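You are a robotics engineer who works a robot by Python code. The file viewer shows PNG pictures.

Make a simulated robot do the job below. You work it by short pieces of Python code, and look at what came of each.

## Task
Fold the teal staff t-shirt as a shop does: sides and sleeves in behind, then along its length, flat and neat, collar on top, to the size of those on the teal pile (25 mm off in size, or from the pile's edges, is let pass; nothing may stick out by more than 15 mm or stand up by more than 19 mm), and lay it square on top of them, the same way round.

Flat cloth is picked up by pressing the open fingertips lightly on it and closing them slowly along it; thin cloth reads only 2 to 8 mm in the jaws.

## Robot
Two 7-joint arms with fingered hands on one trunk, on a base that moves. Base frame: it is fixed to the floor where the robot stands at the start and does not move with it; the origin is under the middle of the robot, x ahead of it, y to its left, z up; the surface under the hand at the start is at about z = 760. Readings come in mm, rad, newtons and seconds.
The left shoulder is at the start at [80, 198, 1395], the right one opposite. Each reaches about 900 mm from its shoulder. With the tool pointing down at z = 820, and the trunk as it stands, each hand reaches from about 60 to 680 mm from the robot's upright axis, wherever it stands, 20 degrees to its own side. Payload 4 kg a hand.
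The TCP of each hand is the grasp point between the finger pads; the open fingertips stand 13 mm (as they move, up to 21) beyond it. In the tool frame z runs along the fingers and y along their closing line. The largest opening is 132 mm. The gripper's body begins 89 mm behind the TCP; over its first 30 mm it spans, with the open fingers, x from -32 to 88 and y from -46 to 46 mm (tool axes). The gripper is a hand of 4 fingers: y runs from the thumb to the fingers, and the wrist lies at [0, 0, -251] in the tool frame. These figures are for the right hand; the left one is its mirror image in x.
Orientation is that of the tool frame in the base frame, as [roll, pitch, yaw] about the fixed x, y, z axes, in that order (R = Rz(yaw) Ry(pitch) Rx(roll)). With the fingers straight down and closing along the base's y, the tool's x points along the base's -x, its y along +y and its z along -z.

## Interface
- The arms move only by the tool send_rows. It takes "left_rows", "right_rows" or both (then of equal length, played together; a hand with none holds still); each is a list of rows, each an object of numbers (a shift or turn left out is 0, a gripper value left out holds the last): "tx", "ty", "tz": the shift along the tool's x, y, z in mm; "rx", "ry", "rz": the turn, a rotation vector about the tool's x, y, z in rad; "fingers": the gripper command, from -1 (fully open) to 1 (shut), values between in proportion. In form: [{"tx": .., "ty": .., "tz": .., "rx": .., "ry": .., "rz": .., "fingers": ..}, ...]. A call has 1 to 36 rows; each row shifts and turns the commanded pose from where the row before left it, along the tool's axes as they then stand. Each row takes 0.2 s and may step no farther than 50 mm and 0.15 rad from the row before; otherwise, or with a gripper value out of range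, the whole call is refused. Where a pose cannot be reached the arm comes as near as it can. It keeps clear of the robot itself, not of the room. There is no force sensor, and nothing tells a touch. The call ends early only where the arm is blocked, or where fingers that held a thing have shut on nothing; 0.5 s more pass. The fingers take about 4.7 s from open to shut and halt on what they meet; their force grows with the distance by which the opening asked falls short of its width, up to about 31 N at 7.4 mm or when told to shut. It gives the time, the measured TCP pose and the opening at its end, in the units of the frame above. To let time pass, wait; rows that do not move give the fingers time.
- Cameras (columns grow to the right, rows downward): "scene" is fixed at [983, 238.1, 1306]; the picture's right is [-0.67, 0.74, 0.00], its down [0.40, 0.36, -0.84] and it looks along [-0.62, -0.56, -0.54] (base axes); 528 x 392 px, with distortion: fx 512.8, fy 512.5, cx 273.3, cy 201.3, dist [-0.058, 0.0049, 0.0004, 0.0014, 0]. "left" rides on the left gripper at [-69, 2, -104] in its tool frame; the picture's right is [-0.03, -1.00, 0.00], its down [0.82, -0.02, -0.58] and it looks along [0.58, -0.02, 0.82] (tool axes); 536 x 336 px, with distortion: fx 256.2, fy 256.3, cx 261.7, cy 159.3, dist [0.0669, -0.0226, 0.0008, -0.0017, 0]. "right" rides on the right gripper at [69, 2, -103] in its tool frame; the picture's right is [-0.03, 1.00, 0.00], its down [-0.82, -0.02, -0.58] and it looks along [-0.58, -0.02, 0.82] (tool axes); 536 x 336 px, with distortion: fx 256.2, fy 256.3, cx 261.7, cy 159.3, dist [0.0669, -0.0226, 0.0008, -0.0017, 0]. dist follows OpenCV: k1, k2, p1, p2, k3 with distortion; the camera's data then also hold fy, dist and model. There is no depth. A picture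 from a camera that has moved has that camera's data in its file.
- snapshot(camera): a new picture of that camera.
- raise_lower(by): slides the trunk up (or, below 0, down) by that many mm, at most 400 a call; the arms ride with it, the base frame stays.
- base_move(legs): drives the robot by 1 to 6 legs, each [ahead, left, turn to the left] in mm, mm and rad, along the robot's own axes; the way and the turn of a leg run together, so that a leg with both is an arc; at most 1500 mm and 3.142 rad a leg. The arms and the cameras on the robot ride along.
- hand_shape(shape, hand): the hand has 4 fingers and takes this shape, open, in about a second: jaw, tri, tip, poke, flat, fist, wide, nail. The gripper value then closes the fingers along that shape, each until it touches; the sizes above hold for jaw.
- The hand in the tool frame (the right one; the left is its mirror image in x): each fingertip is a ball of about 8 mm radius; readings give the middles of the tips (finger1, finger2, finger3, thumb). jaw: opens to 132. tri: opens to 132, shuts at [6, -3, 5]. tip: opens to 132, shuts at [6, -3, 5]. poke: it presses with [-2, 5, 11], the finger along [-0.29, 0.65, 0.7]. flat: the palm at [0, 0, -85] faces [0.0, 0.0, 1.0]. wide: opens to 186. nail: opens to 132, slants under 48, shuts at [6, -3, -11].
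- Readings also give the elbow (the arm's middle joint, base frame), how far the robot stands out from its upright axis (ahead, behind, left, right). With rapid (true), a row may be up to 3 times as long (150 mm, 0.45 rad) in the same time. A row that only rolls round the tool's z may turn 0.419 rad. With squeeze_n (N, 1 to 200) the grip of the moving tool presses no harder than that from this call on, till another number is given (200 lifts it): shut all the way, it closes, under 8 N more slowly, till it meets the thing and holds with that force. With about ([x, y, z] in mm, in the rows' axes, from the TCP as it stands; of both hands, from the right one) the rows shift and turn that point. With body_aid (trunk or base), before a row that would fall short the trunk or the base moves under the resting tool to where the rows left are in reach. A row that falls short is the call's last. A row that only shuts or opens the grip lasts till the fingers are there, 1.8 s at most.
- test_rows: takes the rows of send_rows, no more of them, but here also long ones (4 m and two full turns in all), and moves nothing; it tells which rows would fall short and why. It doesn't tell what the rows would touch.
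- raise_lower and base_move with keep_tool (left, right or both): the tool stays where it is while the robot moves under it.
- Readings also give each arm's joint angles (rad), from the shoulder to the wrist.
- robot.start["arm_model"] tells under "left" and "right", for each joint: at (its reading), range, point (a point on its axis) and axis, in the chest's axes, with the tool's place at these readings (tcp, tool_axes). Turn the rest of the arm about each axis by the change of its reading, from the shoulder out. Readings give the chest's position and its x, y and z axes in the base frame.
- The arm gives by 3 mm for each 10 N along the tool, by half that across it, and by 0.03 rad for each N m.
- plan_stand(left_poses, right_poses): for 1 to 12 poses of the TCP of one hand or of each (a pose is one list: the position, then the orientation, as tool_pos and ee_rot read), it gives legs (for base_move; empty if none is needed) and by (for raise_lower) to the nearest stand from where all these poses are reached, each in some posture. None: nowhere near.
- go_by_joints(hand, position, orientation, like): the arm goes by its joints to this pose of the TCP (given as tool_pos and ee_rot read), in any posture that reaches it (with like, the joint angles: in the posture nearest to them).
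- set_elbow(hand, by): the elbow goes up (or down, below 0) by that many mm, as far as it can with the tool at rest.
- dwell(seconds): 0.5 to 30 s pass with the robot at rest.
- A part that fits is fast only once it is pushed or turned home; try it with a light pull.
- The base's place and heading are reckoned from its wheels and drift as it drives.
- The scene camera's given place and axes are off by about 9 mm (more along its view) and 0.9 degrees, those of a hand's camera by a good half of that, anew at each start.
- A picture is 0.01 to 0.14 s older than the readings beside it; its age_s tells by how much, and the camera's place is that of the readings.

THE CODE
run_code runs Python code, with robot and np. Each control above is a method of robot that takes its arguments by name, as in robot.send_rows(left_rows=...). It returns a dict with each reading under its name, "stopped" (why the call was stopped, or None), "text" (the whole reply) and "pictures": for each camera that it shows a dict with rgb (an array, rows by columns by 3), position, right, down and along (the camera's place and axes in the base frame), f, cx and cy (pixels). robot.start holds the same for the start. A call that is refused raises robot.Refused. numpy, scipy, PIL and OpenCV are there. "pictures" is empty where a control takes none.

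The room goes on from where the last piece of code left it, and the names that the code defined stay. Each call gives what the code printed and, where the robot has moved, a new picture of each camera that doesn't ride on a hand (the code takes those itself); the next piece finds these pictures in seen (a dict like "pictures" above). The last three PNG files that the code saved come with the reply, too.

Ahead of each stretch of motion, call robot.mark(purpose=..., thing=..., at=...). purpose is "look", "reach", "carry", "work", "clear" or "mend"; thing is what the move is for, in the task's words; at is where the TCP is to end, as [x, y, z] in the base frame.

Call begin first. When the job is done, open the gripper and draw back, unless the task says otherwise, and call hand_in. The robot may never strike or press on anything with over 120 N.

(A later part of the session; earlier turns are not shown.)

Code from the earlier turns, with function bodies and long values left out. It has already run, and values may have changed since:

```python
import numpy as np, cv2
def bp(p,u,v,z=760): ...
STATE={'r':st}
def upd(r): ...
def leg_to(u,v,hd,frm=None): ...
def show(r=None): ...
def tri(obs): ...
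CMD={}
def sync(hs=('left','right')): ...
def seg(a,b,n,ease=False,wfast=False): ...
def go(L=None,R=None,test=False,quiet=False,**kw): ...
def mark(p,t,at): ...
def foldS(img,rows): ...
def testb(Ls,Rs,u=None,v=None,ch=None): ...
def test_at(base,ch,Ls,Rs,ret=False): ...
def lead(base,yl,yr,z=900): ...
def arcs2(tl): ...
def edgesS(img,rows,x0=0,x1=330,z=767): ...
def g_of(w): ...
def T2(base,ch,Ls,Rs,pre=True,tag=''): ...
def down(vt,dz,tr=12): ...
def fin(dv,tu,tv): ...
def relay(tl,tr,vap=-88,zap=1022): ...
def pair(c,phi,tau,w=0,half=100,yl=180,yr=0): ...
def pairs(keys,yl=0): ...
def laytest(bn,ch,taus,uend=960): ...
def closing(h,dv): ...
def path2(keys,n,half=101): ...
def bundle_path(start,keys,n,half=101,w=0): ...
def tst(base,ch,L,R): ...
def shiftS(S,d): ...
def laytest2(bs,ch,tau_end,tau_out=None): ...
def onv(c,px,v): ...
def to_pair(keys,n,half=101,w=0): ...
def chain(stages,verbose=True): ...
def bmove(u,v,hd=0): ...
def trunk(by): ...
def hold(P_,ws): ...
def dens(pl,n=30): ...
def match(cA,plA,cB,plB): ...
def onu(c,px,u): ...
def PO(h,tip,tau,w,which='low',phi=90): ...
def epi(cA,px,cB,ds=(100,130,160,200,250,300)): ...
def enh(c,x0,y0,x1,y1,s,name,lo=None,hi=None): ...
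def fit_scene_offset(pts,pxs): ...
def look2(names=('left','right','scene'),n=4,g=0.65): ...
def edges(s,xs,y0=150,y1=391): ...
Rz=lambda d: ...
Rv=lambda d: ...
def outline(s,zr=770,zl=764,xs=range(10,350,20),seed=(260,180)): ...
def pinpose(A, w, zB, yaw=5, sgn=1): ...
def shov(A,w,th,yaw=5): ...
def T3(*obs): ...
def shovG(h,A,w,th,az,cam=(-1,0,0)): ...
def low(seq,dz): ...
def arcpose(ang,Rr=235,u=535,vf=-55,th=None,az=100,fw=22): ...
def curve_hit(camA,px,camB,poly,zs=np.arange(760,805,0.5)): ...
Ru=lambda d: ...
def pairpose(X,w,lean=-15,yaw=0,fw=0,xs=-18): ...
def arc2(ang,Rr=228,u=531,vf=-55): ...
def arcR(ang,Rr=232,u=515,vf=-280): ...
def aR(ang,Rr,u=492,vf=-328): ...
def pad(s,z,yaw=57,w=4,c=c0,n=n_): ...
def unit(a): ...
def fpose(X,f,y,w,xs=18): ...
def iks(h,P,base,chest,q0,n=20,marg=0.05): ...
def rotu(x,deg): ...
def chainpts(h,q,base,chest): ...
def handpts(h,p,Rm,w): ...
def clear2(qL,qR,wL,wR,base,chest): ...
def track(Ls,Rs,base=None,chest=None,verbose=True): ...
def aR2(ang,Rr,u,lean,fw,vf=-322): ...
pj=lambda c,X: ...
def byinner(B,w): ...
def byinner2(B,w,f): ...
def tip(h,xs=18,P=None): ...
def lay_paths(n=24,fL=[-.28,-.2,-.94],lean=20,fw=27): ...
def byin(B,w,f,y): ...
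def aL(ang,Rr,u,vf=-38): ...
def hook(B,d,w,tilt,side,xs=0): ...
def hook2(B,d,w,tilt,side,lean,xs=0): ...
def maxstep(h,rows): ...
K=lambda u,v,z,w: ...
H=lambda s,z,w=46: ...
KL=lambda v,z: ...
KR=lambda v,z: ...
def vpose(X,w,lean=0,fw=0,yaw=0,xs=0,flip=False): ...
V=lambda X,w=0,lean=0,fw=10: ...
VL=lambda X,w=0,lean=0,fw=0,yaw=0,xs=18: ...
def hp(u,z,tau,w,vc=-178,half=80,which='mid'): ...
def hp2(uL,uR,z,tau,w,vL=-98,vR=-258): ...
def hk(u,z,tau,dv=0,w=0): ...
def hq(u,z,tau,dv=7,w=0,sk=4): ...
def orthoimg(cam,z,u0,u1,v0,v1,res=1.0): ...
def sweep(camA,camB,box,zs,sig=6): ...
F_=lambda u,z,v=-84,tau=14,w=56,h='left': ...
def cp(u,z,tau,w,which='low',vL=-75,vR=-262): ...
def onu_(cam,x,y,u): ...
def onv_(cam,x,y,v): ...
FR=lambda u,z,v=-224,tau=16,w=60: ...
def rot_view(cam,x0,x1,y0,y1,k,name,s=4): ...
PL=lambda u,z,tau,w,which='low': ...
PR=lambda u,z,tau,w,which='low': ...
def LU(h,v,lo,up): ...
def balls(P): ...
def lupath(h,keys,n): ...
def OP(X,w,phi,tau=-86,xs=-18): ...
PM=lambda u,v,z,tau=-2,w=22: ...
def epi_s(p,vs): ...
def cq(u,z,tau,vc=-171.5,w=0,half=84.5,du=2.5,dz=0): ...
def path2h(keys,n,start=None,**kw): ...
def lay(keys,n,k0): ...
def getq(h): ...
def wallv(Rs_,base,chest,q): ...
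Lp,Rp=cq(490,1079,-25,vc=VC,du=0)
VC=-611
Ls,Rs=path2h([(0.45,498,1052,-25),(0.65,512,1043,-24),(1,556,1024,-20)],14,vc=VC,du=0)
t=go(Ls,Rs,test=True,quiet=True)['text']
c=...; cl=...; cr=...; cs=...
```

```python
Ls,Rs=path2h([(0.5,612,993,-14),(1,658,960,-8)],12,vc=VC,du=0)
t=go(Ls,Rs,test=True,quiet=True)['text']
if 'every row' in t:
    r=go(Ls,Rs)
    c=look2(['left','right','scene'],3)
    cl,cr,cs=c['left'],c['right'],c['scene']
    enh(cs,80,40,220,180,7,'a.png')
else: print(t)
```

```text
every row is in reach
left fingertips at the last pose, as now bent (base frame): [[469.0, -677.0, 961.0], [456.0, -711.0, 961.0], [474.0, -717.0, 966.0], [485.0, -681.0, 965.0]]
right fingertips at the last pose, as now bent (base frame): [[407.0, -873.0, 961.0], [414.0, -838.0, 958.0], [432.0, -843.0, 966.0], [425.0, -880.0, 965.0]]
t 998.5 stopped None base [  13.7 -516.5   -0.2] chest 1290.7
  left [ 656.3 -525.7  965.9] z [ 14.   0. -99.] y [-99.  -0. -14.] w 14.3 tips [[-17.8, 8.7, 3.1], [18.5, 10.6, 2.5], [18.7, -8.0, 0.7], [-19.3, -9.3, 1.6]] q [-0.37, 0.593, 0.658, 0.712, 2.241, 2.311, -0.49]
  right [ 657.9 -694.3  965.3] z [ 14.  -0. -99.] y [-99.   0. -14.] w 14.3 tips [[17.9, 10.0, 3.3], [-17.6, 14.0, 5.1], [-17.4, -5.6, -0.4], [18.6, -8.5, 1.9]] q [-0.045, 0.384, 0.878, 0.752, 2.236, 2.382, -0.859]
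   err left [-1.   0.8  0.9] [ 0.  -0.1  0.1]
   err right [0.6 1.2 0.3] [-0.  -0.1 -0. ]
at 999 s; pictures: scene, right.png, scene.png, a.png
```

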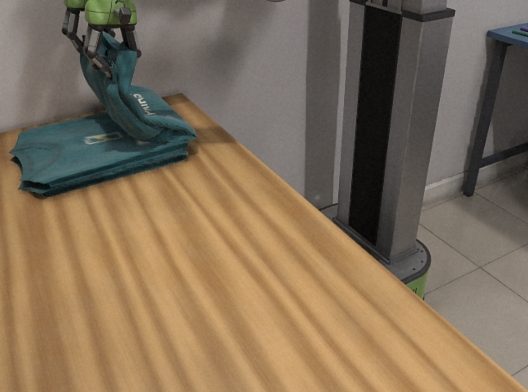

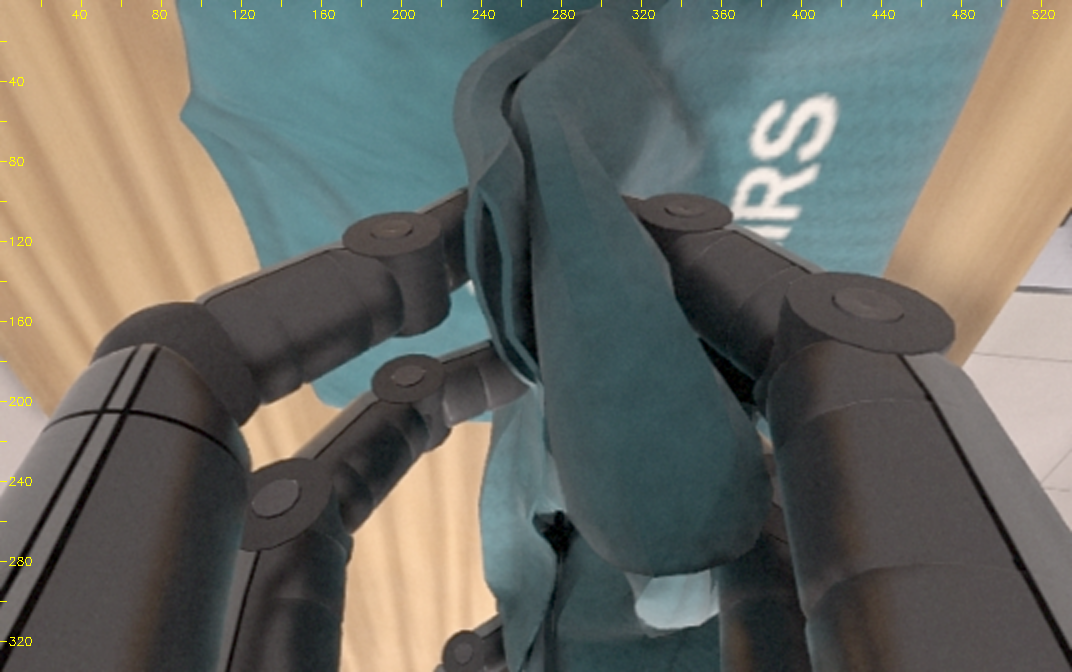

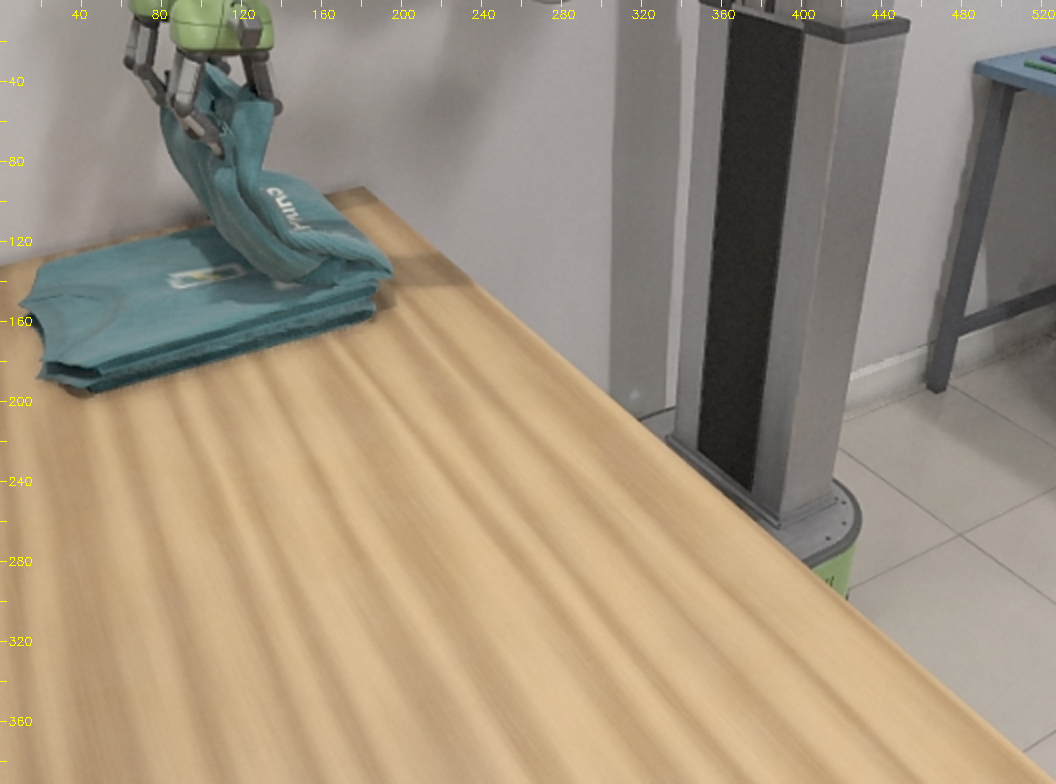

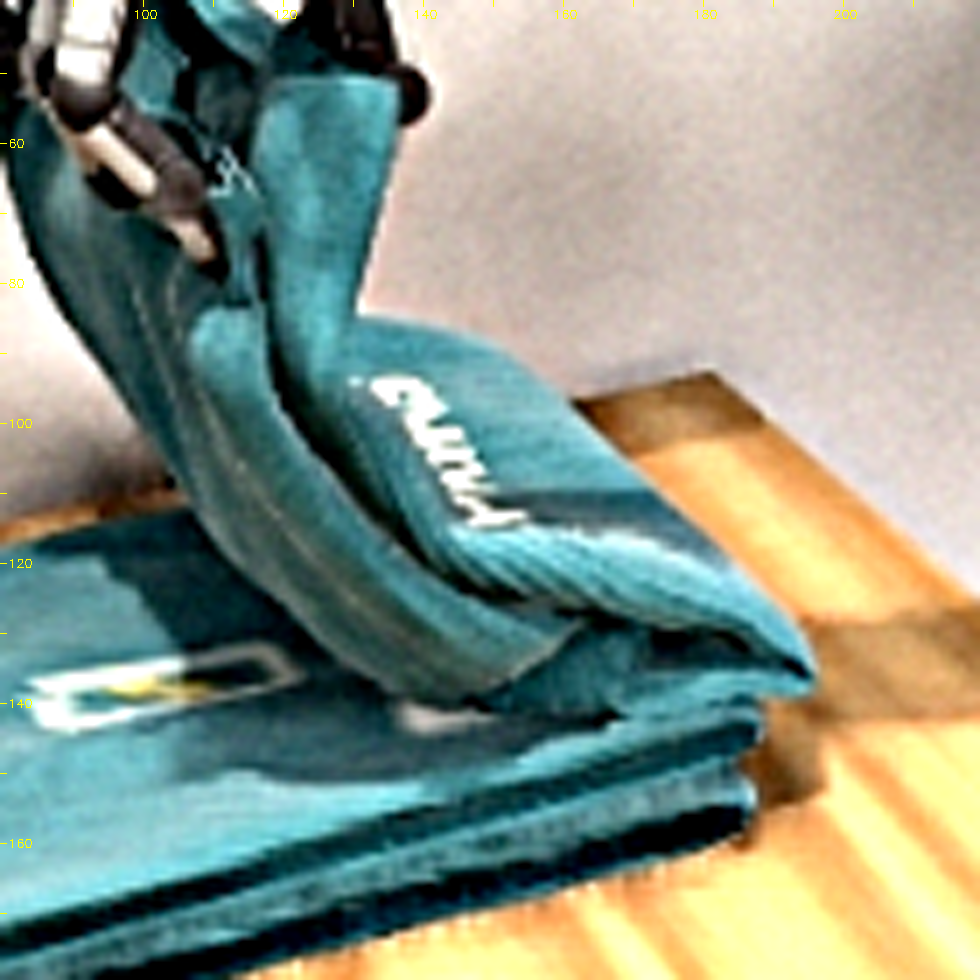

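```python
c=look2(['left'],3); cl=c['left']
enh(cs,120,100,210,165,11,'a.png')
for p in [(500,0),(470,70),(441,137)]:
    print('R',[np.round(bp(cr,p[0],p[1],z),1) for z in (805,815)])
```

```text
R [array([ 499. , -734.9,  805. ]), array([ 504.6, -735.8,  815. ])]
R [array([ 498. , -683.2,  805. ]), array([ 503.6, -686.1,  815. ])]
R [array([ 496.8, -615.7,  805. ]), array([ 502.5, -621.2,  815. ])]
at 999 s; pictures: left.png, a.png
```

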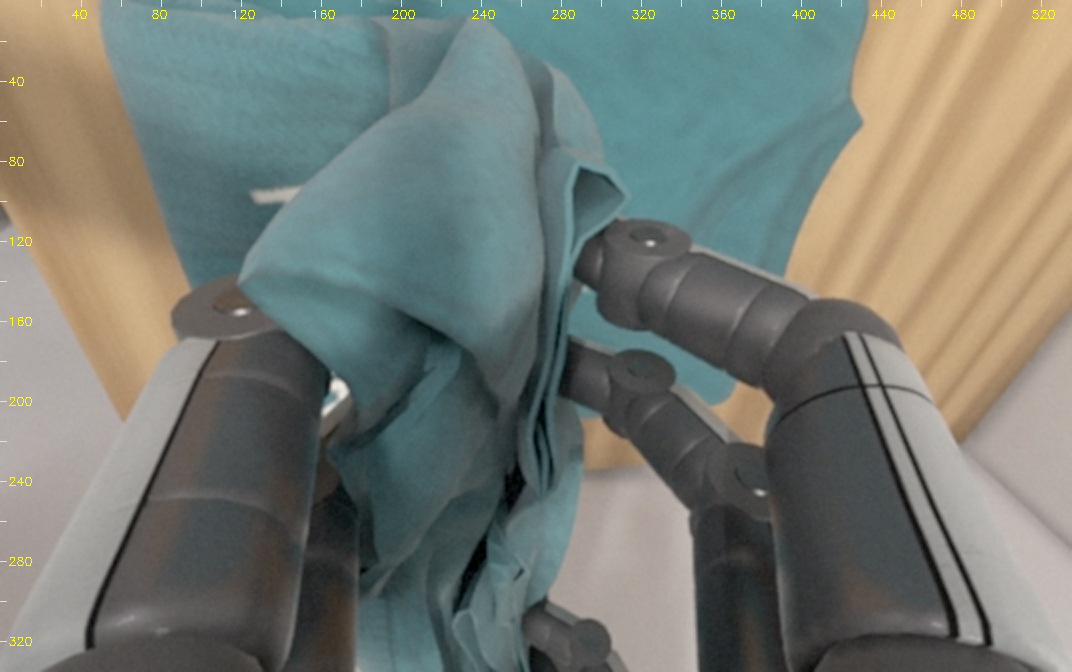

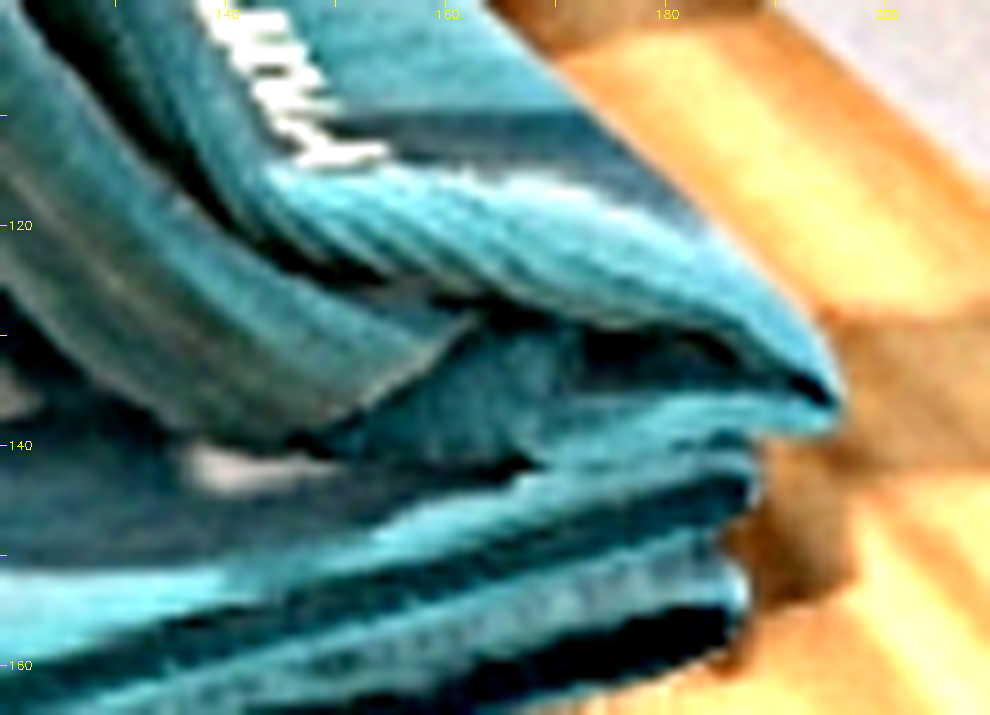

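```python
Ls,Rs=path2h([(1,684,961,-4)],7,vc=VC,du=0)
t=go(Ls,Rs,test=True,quiet=True)['text']
if 'every row' in t:
    r=go(Ls,Rs,quiet=True)
    c=look2(['left','right','scene'],3)
    cl,cr,cs=c['left'],c['right'],c['scene']
    enh(cs,70,40,210,180,7,'a.png')
    show()
else: print(t)
```

```text
every row is in reach
left fingertips at the last pose, as now bent (base frame): [[493.0, -685.0, 963.0], [481.0, -719.0, 963.0], [498.0, -724.0, 966.0], [510.0, -689.0, 965.0]]
right fingertips at the last pose, as now bent (base frame): [[431.0, -881.0, 963.0], [439.0, -845.0, 960.0], [458.0, -851.0, 967.0], [449.0, -887.0, 965.0]]
t 1001.3 stopped None base [  13.7 -516.5   -0.2] chest 1290.7
  left [ 683.7 -525.9  966.6] z [   8.   -0. -100.] y [-100.    0.   -8.] w 13.9 tips [[-17.8, 8.7, 3.1], [18.5, 10.6, 2.5], [18.7, -8.0, 0.7], [-19.3, -9.3, 1.6]] q [-0.344, 0.852, 0.45, 0.548, 2.325, 2.222, -0.45]
  right [ 684.2 -694.7  967.2] z [   7.   -0. -100.] y [-100.    0.   -7.] w 14.3 tips [[17.9, 10.0, 3.3], [-17.6, 14.0, 5.1], [-17.4, -5.6, -0.4], [18.6, -8.5, 1.9]] q [-0.042, 0.621, 0.71, 0.592, 2.267, 2.346, -0.834]
at 1002 s; pictures: scene, right.png, scene.png, a.png
```

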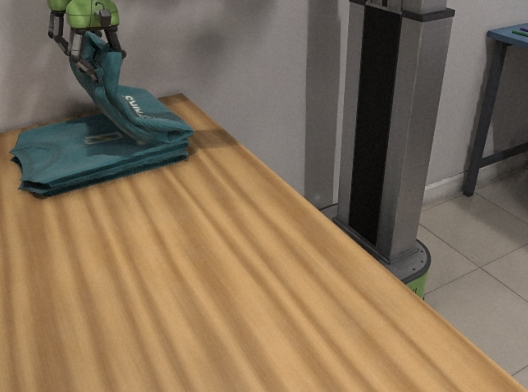

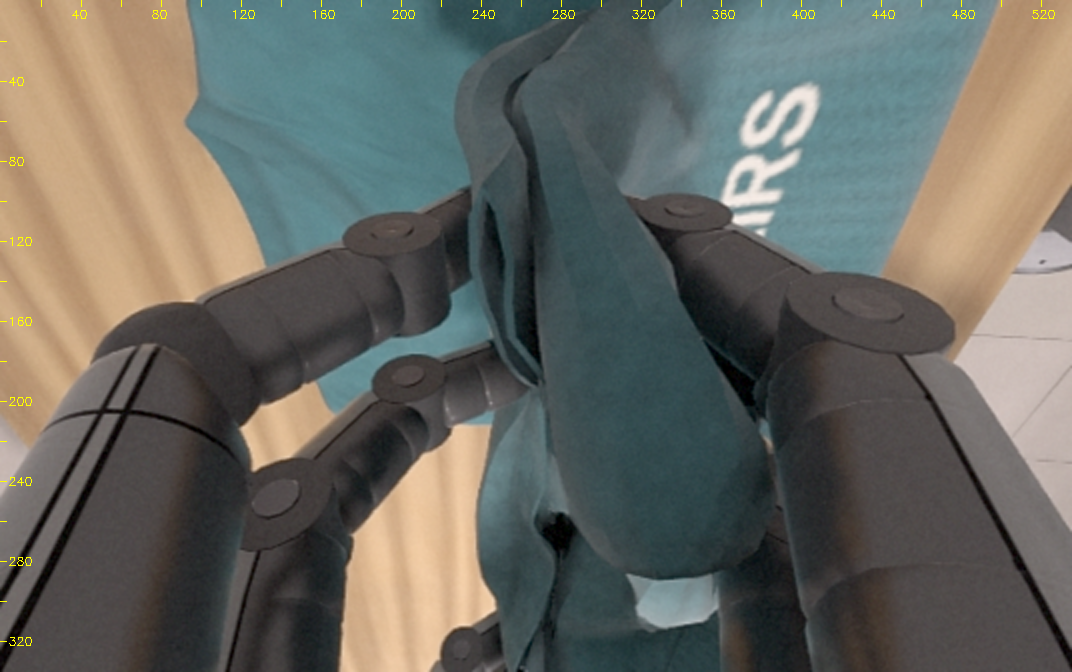

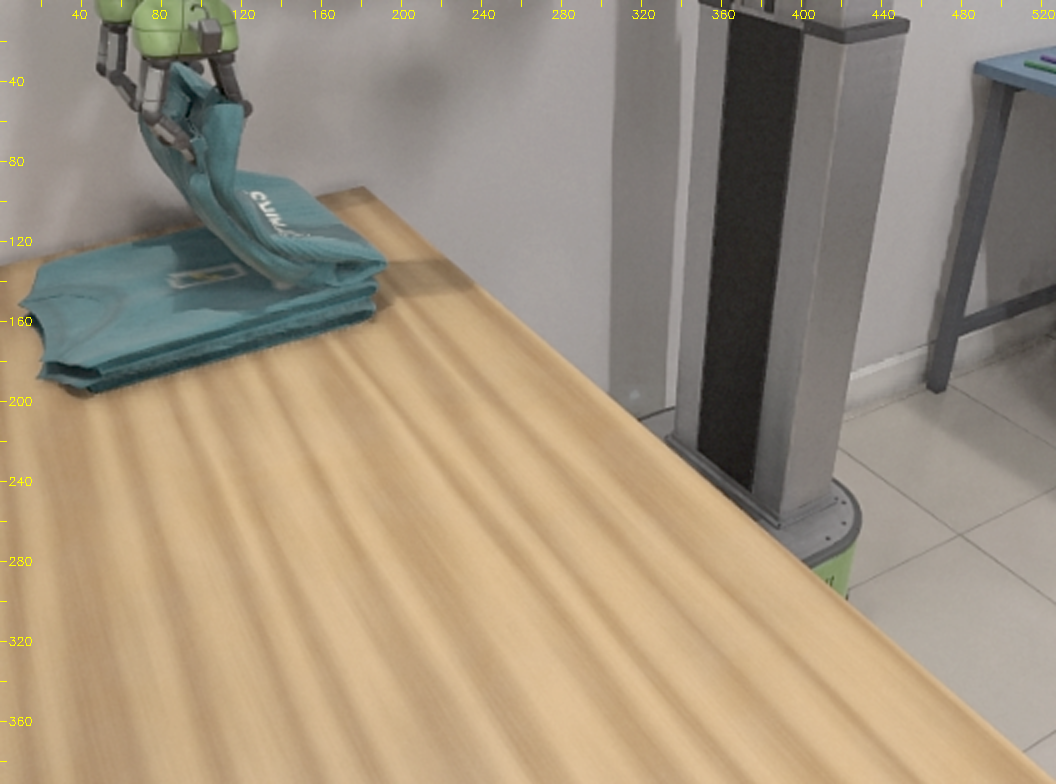

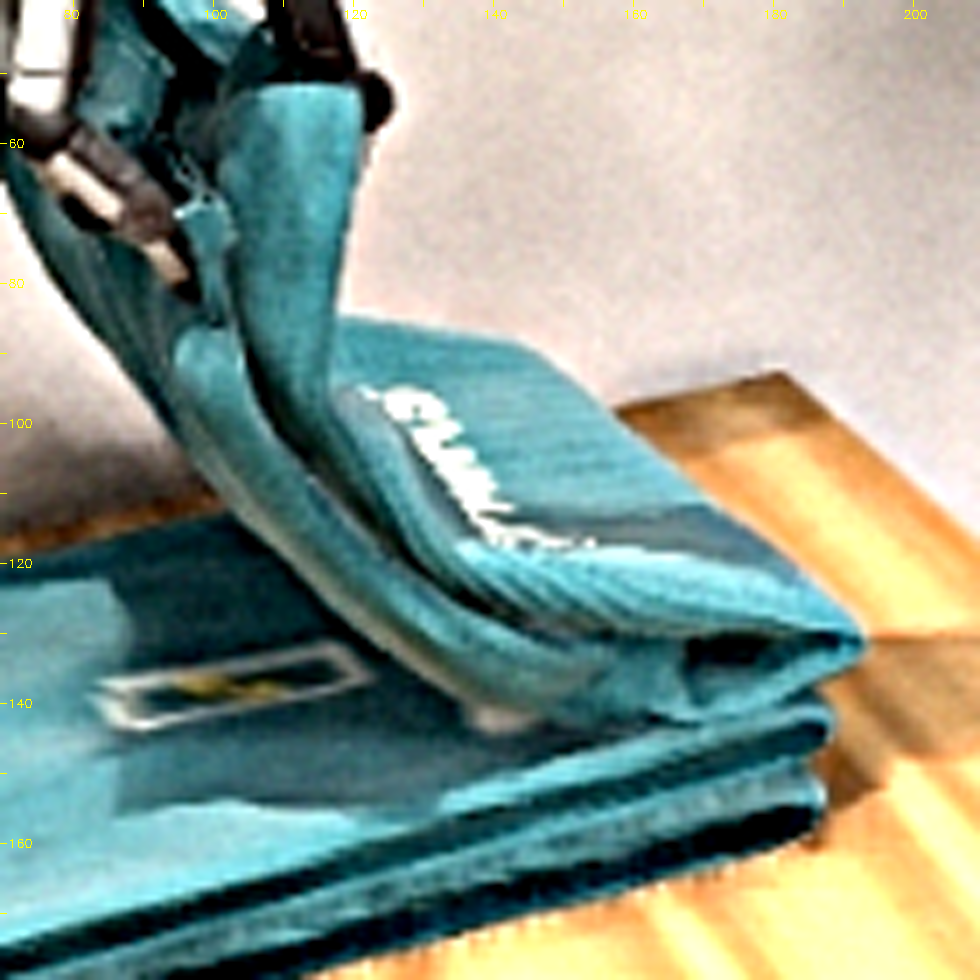

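```python
for p in [(497,0),(470,65),(440,137)]:
    print('R',[np.round(bp(cr,p[0],p[1],z),1) for z in (805,815)])
for p,z in [((92,61),783)]:
    print('R neck',np.round(bp(cr,p[0],p[1],z),1))
enh(cl,0,0,268,168,4,'a.png')
keys=[(684,961,-4),(720,922,4),(750,880,12),(772,838,24),(782,806,33),(835,815,33),(895,853,22)]
for bu in (330,350,370):
  for ch in (1290,):
    print(bu,ch)
    Lk=[cq(*k,vc=VC,du=0)[0] for k in keys]; Rk=[cq(*k,vc=VC,du=0)[1] for k in keys]
    q=np.array(STATE['r']['right_joint angles'])
    res,q=wallv(Rk,(bu,-516.5,-0.2),ch,q)
    for k,x in zip(keys,res): print('  ',k,x)
```

```text
R [array([ 506.9, -732.8,  805. ]), array([ 513.4, -733.8,  815. ])]
R [array([ 505.4, -682.7,  805. ]), array([ 512. , -685.5,  815. ])]
R [array([ 503.2, -606.7,  805. ]), array([ 509.8, -612.5,  815. ])]
R neck [ 882.8 -682.1  783. ]
330 1290
   (684, 961, -4) (3.28, -779, [-0.07, -1.03, 1.61, 1.56, 1.89, 2.81, -1.18])
   (720, 922, 4) (3.07, -775, [-0.06, -0.76, 1.61, 1.14, 1.9, 2.81, -1.19])
   (750, 880, 12) (0.0, -772, [-0.05, -0.44, 1.48, 0.8, 1.9, 2.81, -1.2])
   (772, 838, 24) (0.0, -769, [-0.04, -0.04, 1.21, 0.46, 1.91, 2.81, -1.21])
   (782, 806, 33) (0.0, -767, [-0.04, 0.29, 0.84, 0.33, 1.95, 2.78, -1.18])
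   (835, 815, 33) (0.0, -765, [-0.04, 0.68, 0.4, 0.34, 2.06, 2.64, -1.06])
   (895, 853, 22) (0.0, -765, [-0.03, 0.72, 0.4, 0.45, 2.11, 2.57, -1.01])
350 1290
   (684, 961, -4) (4.3, -780, [-0.08, -1.1, 1.58, 1.65, 1.89, 2.81, -1.18])
   (720, 922, 4) (4.47, -776, [-0.06, -0.86, 1.61, 1.25, 1.9, 2.81, -1.19])
   (750, 880, 12) (0.0, -773, [-0.05, -0.55, 1.54, 0.85, 1.9, 2.81, -1.2])
   (772, 838, 24) (0.0, -770, [-0.04, -0.16, 1.32, 0.47, 1.91, 2.81, -1.2])
   (782, 806, 33) (0.0, -768, [-0.04, 0.16, 0.99, 0.32, 1.93, 2.8, -1.19])
   (835, 815, 33) (0.0, -766, [-0.04, 0.51, 0.62, 0.31, 2.0, 2.72, -1.13])
   (895, 853, 22) (0.0, -766, [-0.04, 0.55, 0.61, 0.44, 2.05, 2.65, -1.07])
370 1290
   (684, 961, -4) (12.96, -781, [-0.09, -1.1, 1.43, 1.83, 1.89, 2.81, -1.17])
   (720, 922, 4) (4.65, -777, [-0.07, -0.96, 1.61, 1.35, 1.9, 2.81, -1.19])
   (750, 880, 12) (0.0, -774, [-0.05, -0.66, 1.58, 0.92, 1.9, 2.81, -1.19])
   (772, 838, 24) (0.0, -771, [-0.05, -0.27, 1.41, 0.5, 1.91, 2.81, -1.2])
   (782, 806, 33) (0.0, -769, [-0.04, 0.03, 1.12, 0.32, 1.92, 2.81, -1.2])
   (835, 815, 33) (0.0, -767, [-0.04, 0.36, 0.8, 0.29, 1.96, 2.76, -1.16])
   (895, 853, 22) (0.0, -766, [-0.04, 0.41, 0.79, 0.43, 2.01, 2.7, -1.11])
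at 1002 s; pictures: a.png
```

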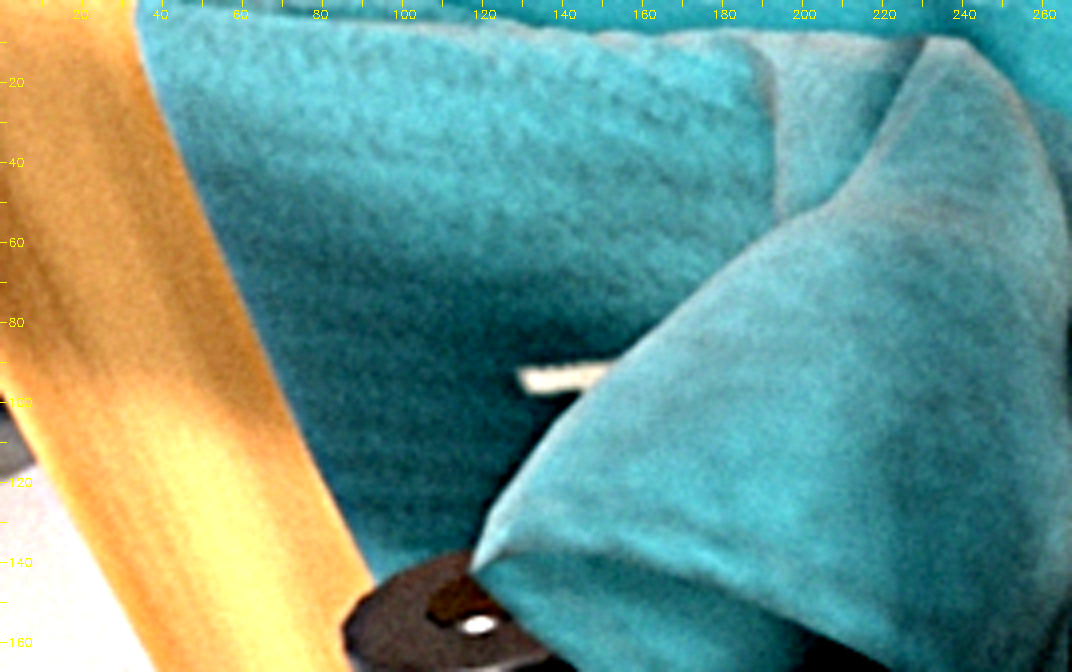

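```python
print(robot.start['arm_model']['right']['range'])
keys=[(684,961,-4),(705,942,0),(727,918,4),(755,878,12),(775,838,24),(784,806,33),(835,815,33),(895,853,22)]
Lk=[cq(*k,vc=VC,du=0)[0] for k in keys]; Rk=[cq(*k,vc=VC,du=0)[1] for k in keys]
for bu in (270,290,310):
    print(bu)
    q=np.array(STATE['r']['right_joint angles'])
    res,q=wallv(Rk,(bu,-516.5,-0.2),1290,q)
    q=np.array(STATE['r']['left_joint angles']); 
    for k,x,P in zip(keys,res,Lk):
        e,q,_=iks('left',P,(bu,-516.5,-0.2),1290,q,n=1)[0]
        print('  ',k,x,round(e,1),np.round(q,2).tolist())
```

```text
[[-1.8675, 1.8675], [-1.15192, 2.16421], [-0.45379, 1.65806], [0.03491, 2.56563], [-2.86234, 2.86234], [-2.86234, 2.86234], [-3.00197, 3.00197]]
270
   (684, 961, -4) (1.92, -775, [-0.06, -0.74, 1.61, 1.26, 1.89, 2.81, -1.2]) 0.0 [-0.58, -0.44, 1.57, 0.96, 1.92, 2.73, -0.62]
   (705, 942, 0) (0.0, -773, [-0.05, -0.58, 1.58, 1.04, 1.89, 2.81, -1.2]) 0.0 [-0.53, -0.29, 1.46, 0.84, 1.97, 2.72, -0.64]
   (727, 918, 4) (0.0, -772, [-0.05, -0.38, 1.46, 0.9, 1.91, 2.8, -1.19]) 0.0 [-0.48, -0.12, 1.31, 0.75, 2.04, 2.69, -0.64]
   (755, 878, 12) (0.0, -769, [-0.04, -0.07, 1.21, 0.68, 1.94, 2.77, -1.17]) 0.0 [-0.42, 0.17, 1.02, 0.6, 2.15, 2.62, -0.63]
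   (775, 838, 24) (0.0, -767, [-0.04, 0.35, 0.8, 0.45, 1.98, 2.73, -1.14]) 0.0 [-0.37, 0.62, 0.52, 0.4, 2.31, 2.51, -0.59]
   (784, 806, 33) (0.0, -765, [-0.04, 0.82, 0.19, 0.36, 2.15, 2.53, -0.98]) 12.9 [-0.34, 1.16, -0.21, 0.33, 2.55, 2.21, -0.44]
   (835, 815, 33) (20.09, -764, [-0.03, 1.18, -0.21, 0.33, 2.35, 2.26, -0.78]) 38.5 [-0.32, 1.2, -0.21, 0.33, 2.59, 2.12, -0.41]
   (895, 853, 22) (16.73, -764, [-0.03, 1.27, -0.21, 0.33, 2.43, 2.11, -0.7]) 35.2 [-0.31, 1.28, -0.21, 0.33, 2.6, 1.99, -0.34]
290
   (684, 961, -4) (3.51, -776, [-0.06, -0.84, 1.61, 1.36, 1.89, 2.81, -1.19]) 0.0 [-0.61, -0.53, 1.61, 1.01, 1.9, 2.75, -0.61]
   (705, 942, 0) (1.43, -774, [-0.06, -0.69, 1.61, 1.13, 1.89, 2.81, -1.2]) 0.0 [-0.55, -0.38, 1.51, 0.89, 1.95, 2.75, -0.63]
   (727, 918, 4) (0.0, -773, [-0.05, -0.49, 1.52, 0.95, 1.9, 2.81, -1.2]) 0.0 [-0.5, -0.21, 1.37, 0.8, 2.02, 2.72, -0.64]
   (755, 878, 12) (0.0, -770, [-0.04, -0.18, 1.3, 0.72, 1.91, 2.8, -1.19]) 0.0 [-0.44, 0.07, 1.1, 0.64, 2.12, 2.66, -0.64]
   (775, 838, 24) (0.0, -767, [-0.04, 0.22, 0.94, 0.46, 1.93, 2.79, -1.19]) 0.0 [-0.38, 0.48, 0.67, 0.43, 2.26, 2.58, -0.63]
   (784, 806, 33) (0.0, -766, [-0.04, 0.6, 0.45, 0.37, 2.04, 2.67, -1.09]) 2.2 [-0.36, 1.14, -0.21, 0.33, 2.53, 2.25, -0.46]
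   (835, 815, 33) (8.55, -764, [-0.03, 1.17, -0.21, 0.33, 2.31, 2.31, -0.82]) 27.5 [-0.33, 1.19, -0.21, 0.33, 2.56, 2.17, -0.43]
   (895, 853, 22) (4.84, -764, [-0.03, 1.26, -0.21, 0.33, 2.4, 2.17, -0.73]) 23.9 [-0.32, 1.28, -0.21, 0.33, 2.57, 2.05, -0.36]
310
   (684, 961, -4) (3.93, -778, [-0.07, -0.94, 1.61, 1.46, 1.89, 2.81, -1.19]) 0.3 [-0.64, -0.61, 1.61, 1.1, 1.84, 2.81, -0.63]
   (705, 942, 0) (3.72, -776, [-0.06, -0.79, 1.61, 1.24, 1.89, 2.81, -1.19]) 0.0 [-0.58, -0.46, 1.53, 0.98, 1.9, 2.81, -0.66]
   (727, 918, 4) (0.0, -774, [-0.05, -0.61, 1.57, 1.02, 1.9, 2.81, -1.2]) 0.0 [-0.53, -0.29, 1.39, 0.88, 1.96, 2.78, -0.68]
   (755, 878, 12) (0.0, -771, [-0.05, -0.29, 1.38, 0.76, 1.9, 2.81, -1.2]) 0.0 [-0.46, -0.02, 1.14, 0.72, 2.06, 2.74, -0.69]
   (775, 838, 24) (0.0, -768, [-0.04, 0.1, 1.07, 0.46, 1.91, 2.81, -1.21]) 0.0 [-0.4, 0.36, 0.76, 0.5, 2.18, 2.68, -0.69]
   (784, 806, 33) (0.0, -766, [-0.04, 0.44, 0.65, 0.36, 1.97, 2.74, -1.15]) 0.0 [-0.37, 0.78, 0.23, 0.37, 2.38, 2.48, -0.58]
   (835, 815, 33) (0.0, -764, [-0.03, 0.95, 0.05, 0.34, 2.18, 2.49, -0.94]) 16.6 [-0.34, 1.18, -0.21, 0.33, 2.54, 2.22, -0.45]
   (895, 853, 22) (0.0, -765, [-0.03, 0.95, 0.12, 0.45, 2.21, 2.45, -0.91]) 12.6 [-0.33, 1.27, -0.21, 0.33, 2.55, 2.1, -0.39]
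at 1002 s; pictures: none, as the robot has not moved
```

```python
r=upd(robot.base_move(legs=[leg_to(300,-516.5,0)],keep_tool='both')); sync()
show()
c=look2(['left','right','scene'],3)
cl,cr,cs=c['left'],c['right'],c['scene']
enh(cs,70,40,210,180,7,'a.png')
```

```text
t 1008.3 stopped None base [ 303.2 -519.5   -0.3] chest 1290.7
  left [ 683.6 -530.2  967.3] z [   7.    0. -100.] y [-100.    1.   -7.] w 13.9 tips [[-17.8, 8.7, 3.1], [18.5, 10.6, 2.5], [18.7, -8.0, 0.7], [-19.3, -9.3, 1.6]] q [-0.628, -0.574, 1.588, 1.101, 1.799, 2.857, -0.686]
  right [ 683.1 -699.2  966.9] z [   7.    0. -100.] y [-100.    1.   -7.] w 14.3 tips [[17.9, 10.0, 3.3], [-17.6, 14.0, 5.1], [-18.3, -5.2, -0.5], [18.6, -8.5, 1.9]] q [-0.073, -0.934, 1.674, 1.374, 1.899, 2.8, -1.169]
at 1008 s; pictures: scene, right.png, scene.png, a.png
```

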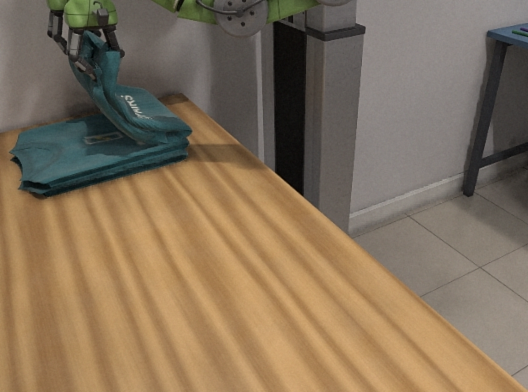

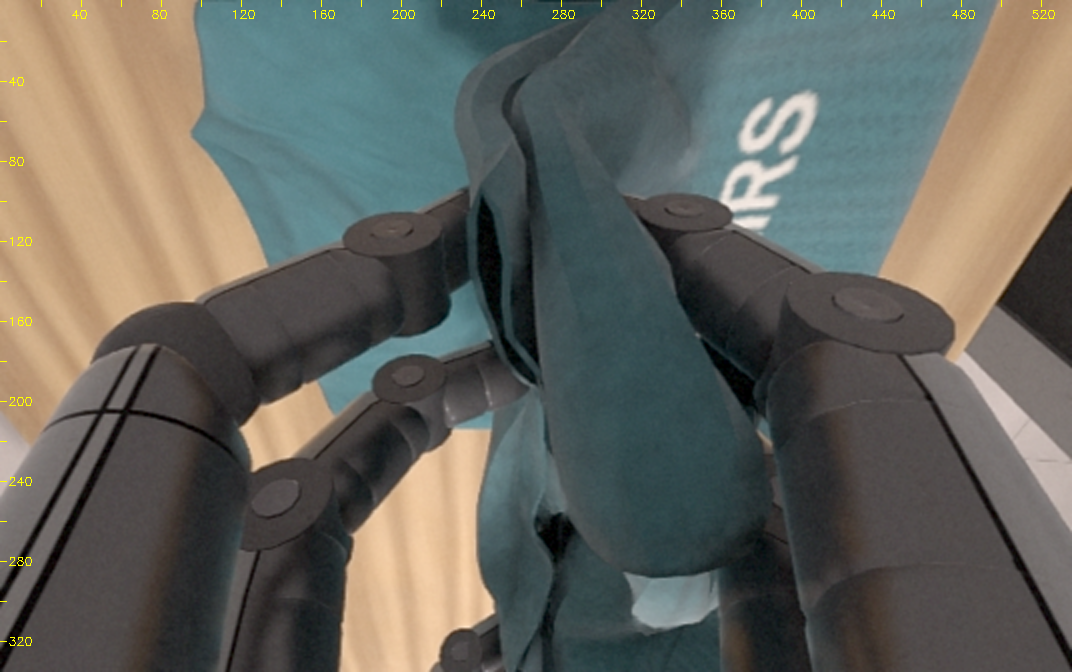

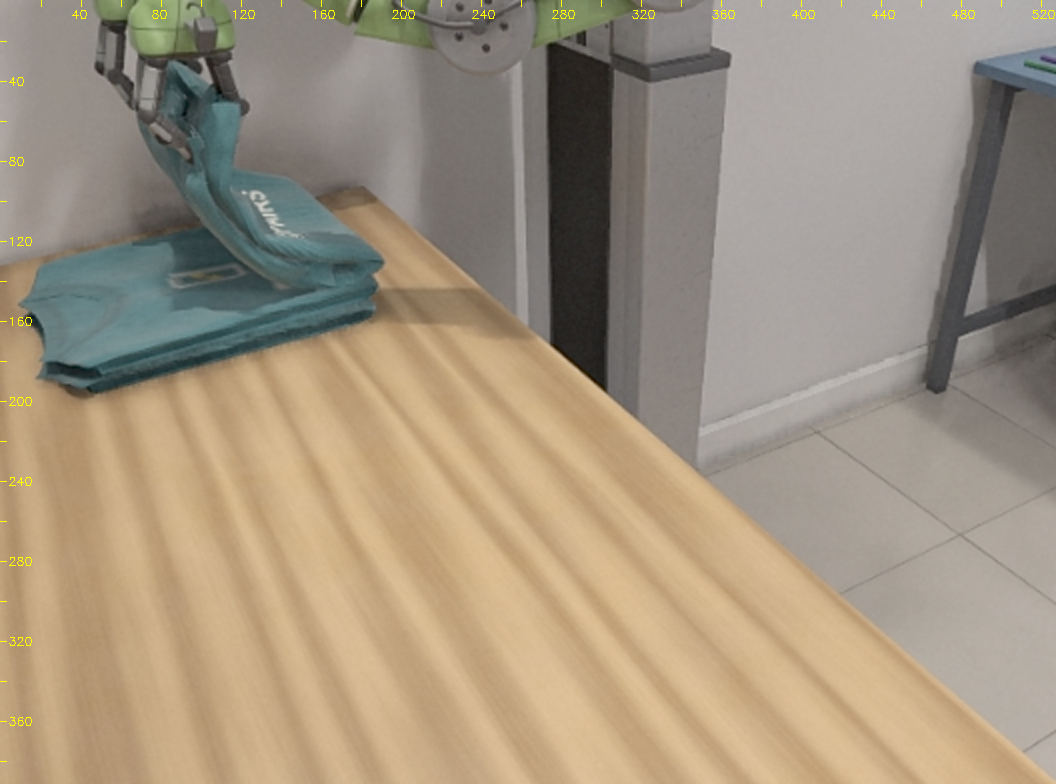

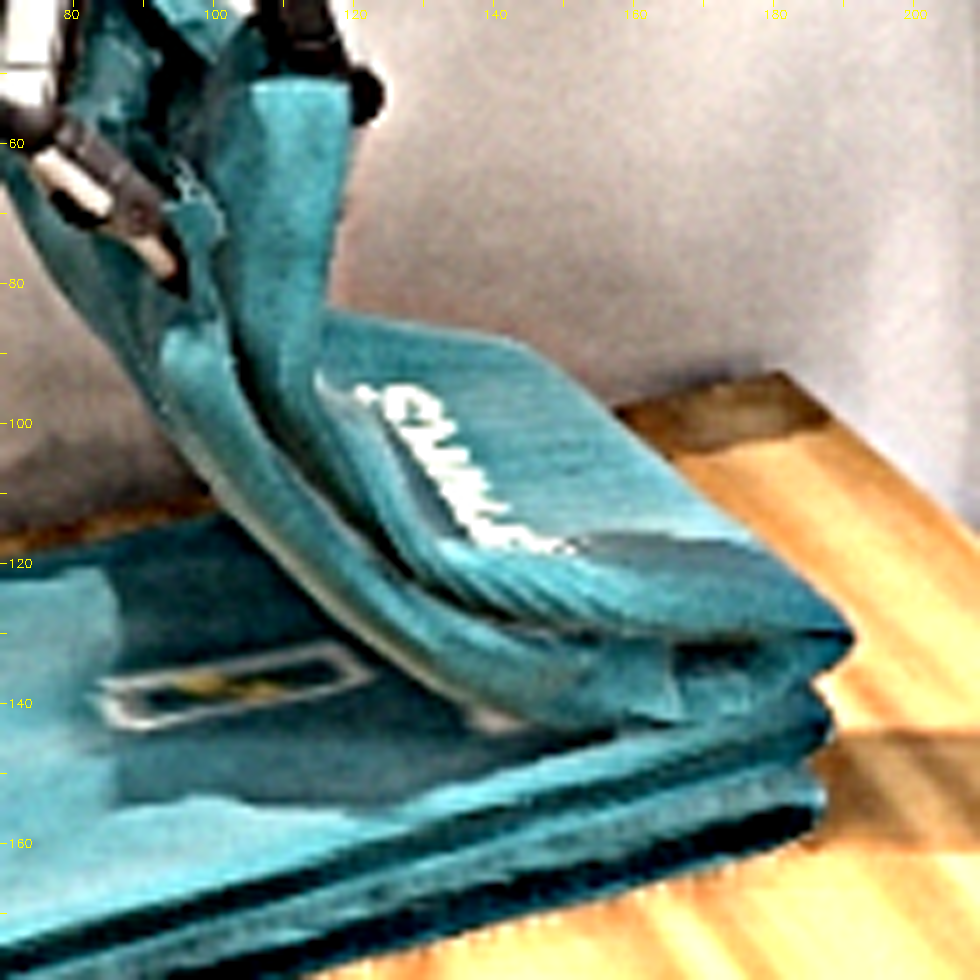

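```python
print('R neck',np.round(bp(cr,95,65,783),1))
for p in [(497,0),(470,65),(438,137)]:
    print('R',[np.round(bp(cr,p[0],p[1],z),1) for z in (815,)])
enh(cl,0,0,536,336,2,'b.png')
VC=-614
Ls,Rs=path2h([(0.5,727,923,4),(1,754,883,12)],12,vc=VC,du=0)
t=go(Ls,Rs,test=True,quiet=True)['text']
if 'every row' in t:
    r=go(Ls,Rs,quiet=True)
    c=look2(['left','right','scene'],3)
    cl,cr,cs=c['left'],c['right'],c['scene']
    enh(cs,0,60,210,210,5,'a.png')
    enh(cl,0,0,536,336,2,'b.png')
    enh(cr,0,0,536,336,2,'c.png')
    show()
else: print(t)
```

```text
R neck [ 880.6 -683.9  783. ]
R [array([ 512.2, -738.1,  815. ])]
R [array([ 511. , -689.8,  815. ])]
R [array([ 511.1, -616.7,  815. ])]
every row is in reach
left fingertips at the last pose, as now bent (base frame): [[561.0, -710.0, 886.0], [549.0, -744.0, 886.0], [566.0, -750.0, 885.0], [578.0, -715.0, 884.0]]
right fingertips at the last pose, as now bent (base frame): [[498.0, -906.0, 886.0], [505.0, -870.0, 885.0], [524.0, -876.0, 886.0], [515.0, -912.0, 884.0]]
t 1011.3 stopped None base [ 303.1 -519.6   -0.3] chest 1294.2
  left [ 755.9 -530.1  887.1] z [-20.   0. -98.] y [-98.   0.  20.] w 13.9 tips [[-17.8, 8.7, 3.1], [18.7, 11.1, 3.9], [18.7, -8.0, 0.7], [-19.1, -7.4, 1.9]] q [-0.449, -0.023, 1.175, 0.677, 2.096, 2.695, -0.653]
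  right [ 755.6 -698.2  887.2] z [-21.   0. -98.] y [-98.   0.  21.] w 13.9 tips [[17.9, 10.0, 3.3], [-17.6, 14.0, 5.1], [-18.3, -5.2, -0.5], [18.6, -8.5, 1.9]] q [-0.054, -0.278, 1.386, 0.726, 1.932, 2.782, -1.169]
at 1013 s; pictures: scene, a.png, b.png, c.png
```

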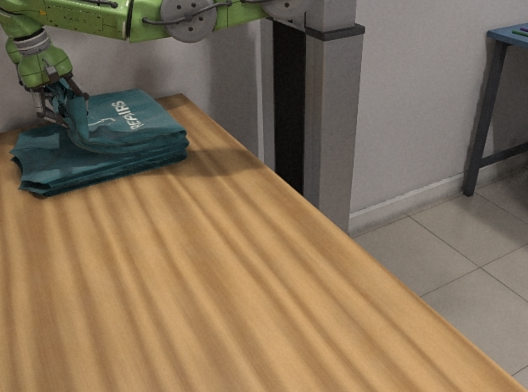

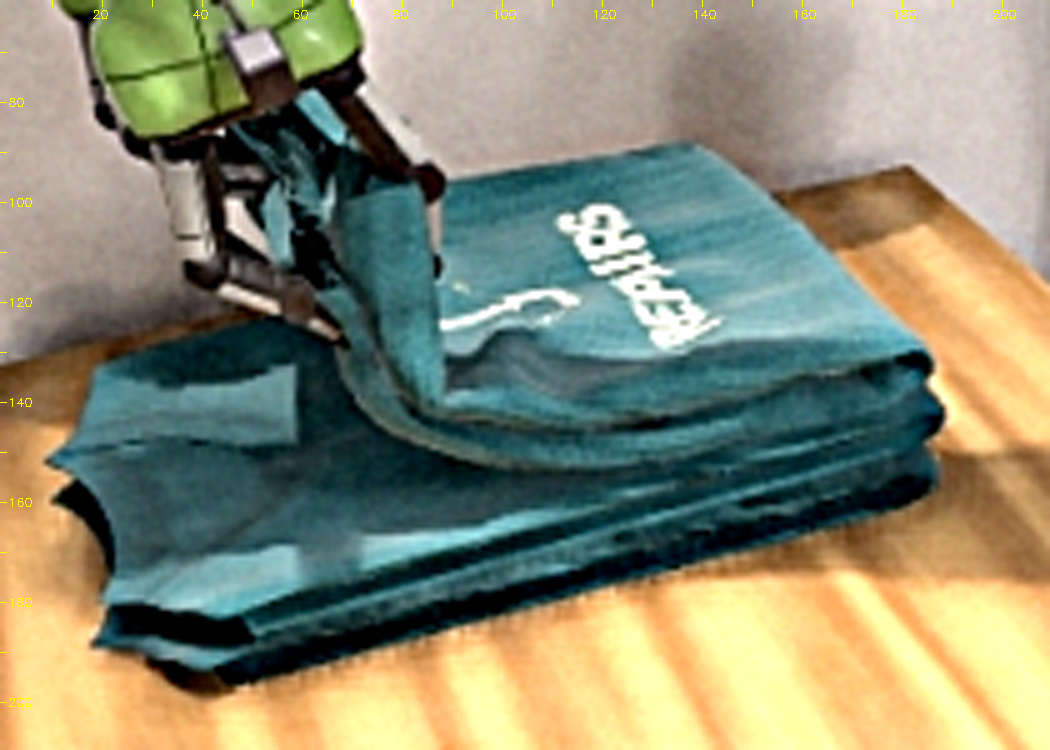

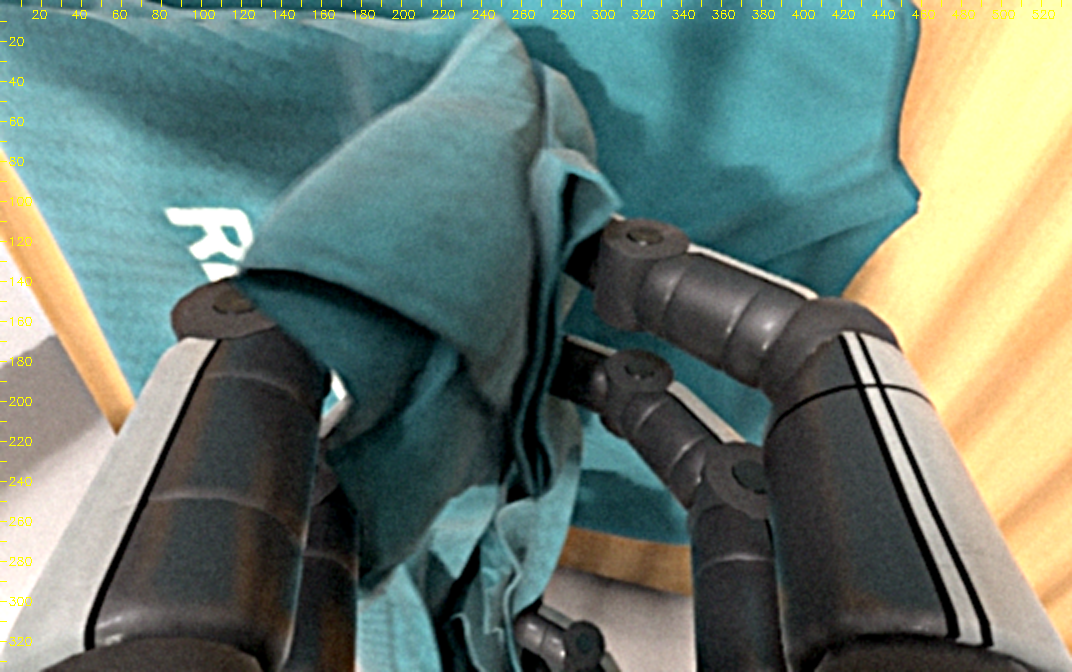

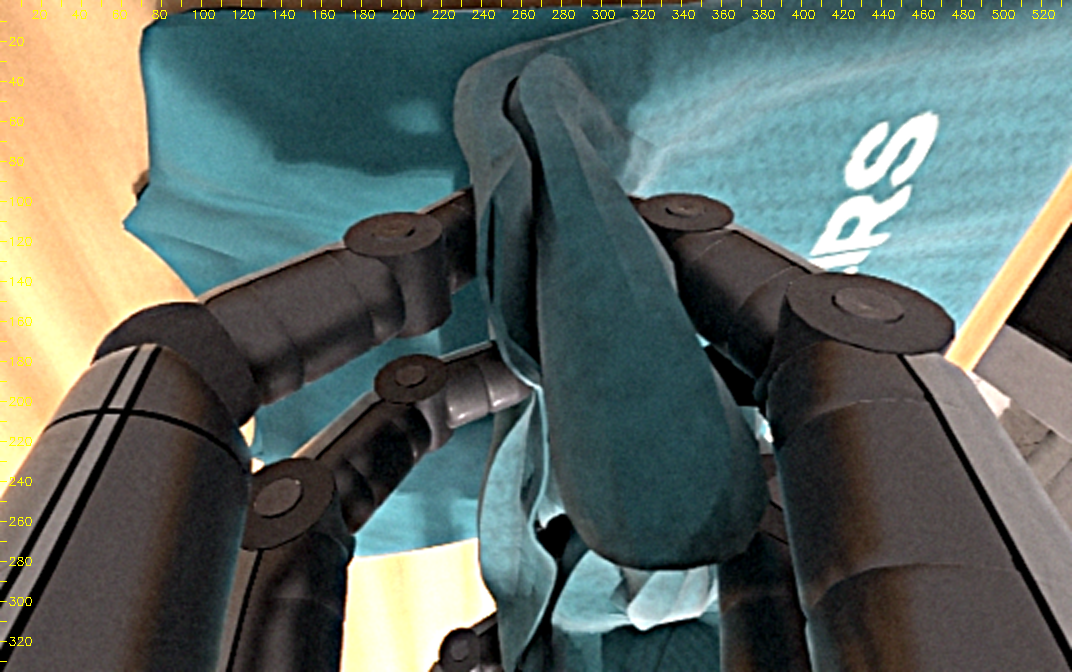

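```python
for p in [(535,85),(480,163)]:
    print('R',[np.round(bp(cr,p[0],p[1],z),1) for z in (815,)])
for p in [(1,73),(60,196)]:
    print('L',[np.round(bp(cl,p[0],p[1],z),1) for z in (815,)])
print('pile necks',np.round(bp(cl,457,102,783),1),np.round(bp(cr,62,113,783),1),'shoulders',np.round(bp(cl,455,3,783),1),np.round(bp(cr,72,15,783),1))
r=upd(robot.base_move(legs=[leg_to(365,-517,0)],keep_tool='both')); sync()
show()
c=look2(['left','right','scene'],3)
cl,cr,cs=c['left'],c['right'],c['scene']
```

```text
R [array([ 505.4, -676.3,  815. ])]
R [array([ 514.8, -596.1,  815. ])]
L [array([ 519.4, -536.2,  815. ])]
L [array([ 504.8, -677.5,  815. ])]
pile necks [ 876.6 -535.2  783. ] [ 882.2 -681.   783. ] shoulders [ 849.9 -474.9  783. ] [ 850.3 -741.8  783. ]
t 1019.8 stopped stopped in leg 1: the robot was blocked (the scanner: something stands in the base's way); the commanded pose is now the measured one base [ 336.7 -516.8   -0.2] chest 1294.2
  left [ 754.6 -529.8  887.6] z [-21.   0. -98.] y [-98.  -0.  21.] w 13.9 tips [[-17.8, 8.7, 3.1], [18.7, 11.1, 3.9], [18.7, -8.0, 0.7], [-19.1, -7.4, 1.9]] q [-0.49, -0.18, 1.288, 0.738, 2.059, 2.745, -0.651]
  right [ 754.3 -699.2  887.8] z [-21.  -0. -98.] y [-98.  -0.  21.] w 13.9 tips [[17.9, 10.0, 3.3], [-17.6, 14.0, 5.1], [-18.3, -5.2, -0.5], [18.6, -8.5, 1.9]] q [-0.051, -0.476, 1.51, 0.801, 1.906, 2.805, -1.196]
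at 1020 s; pictures: scene, left.png, right.png, scene.png
```

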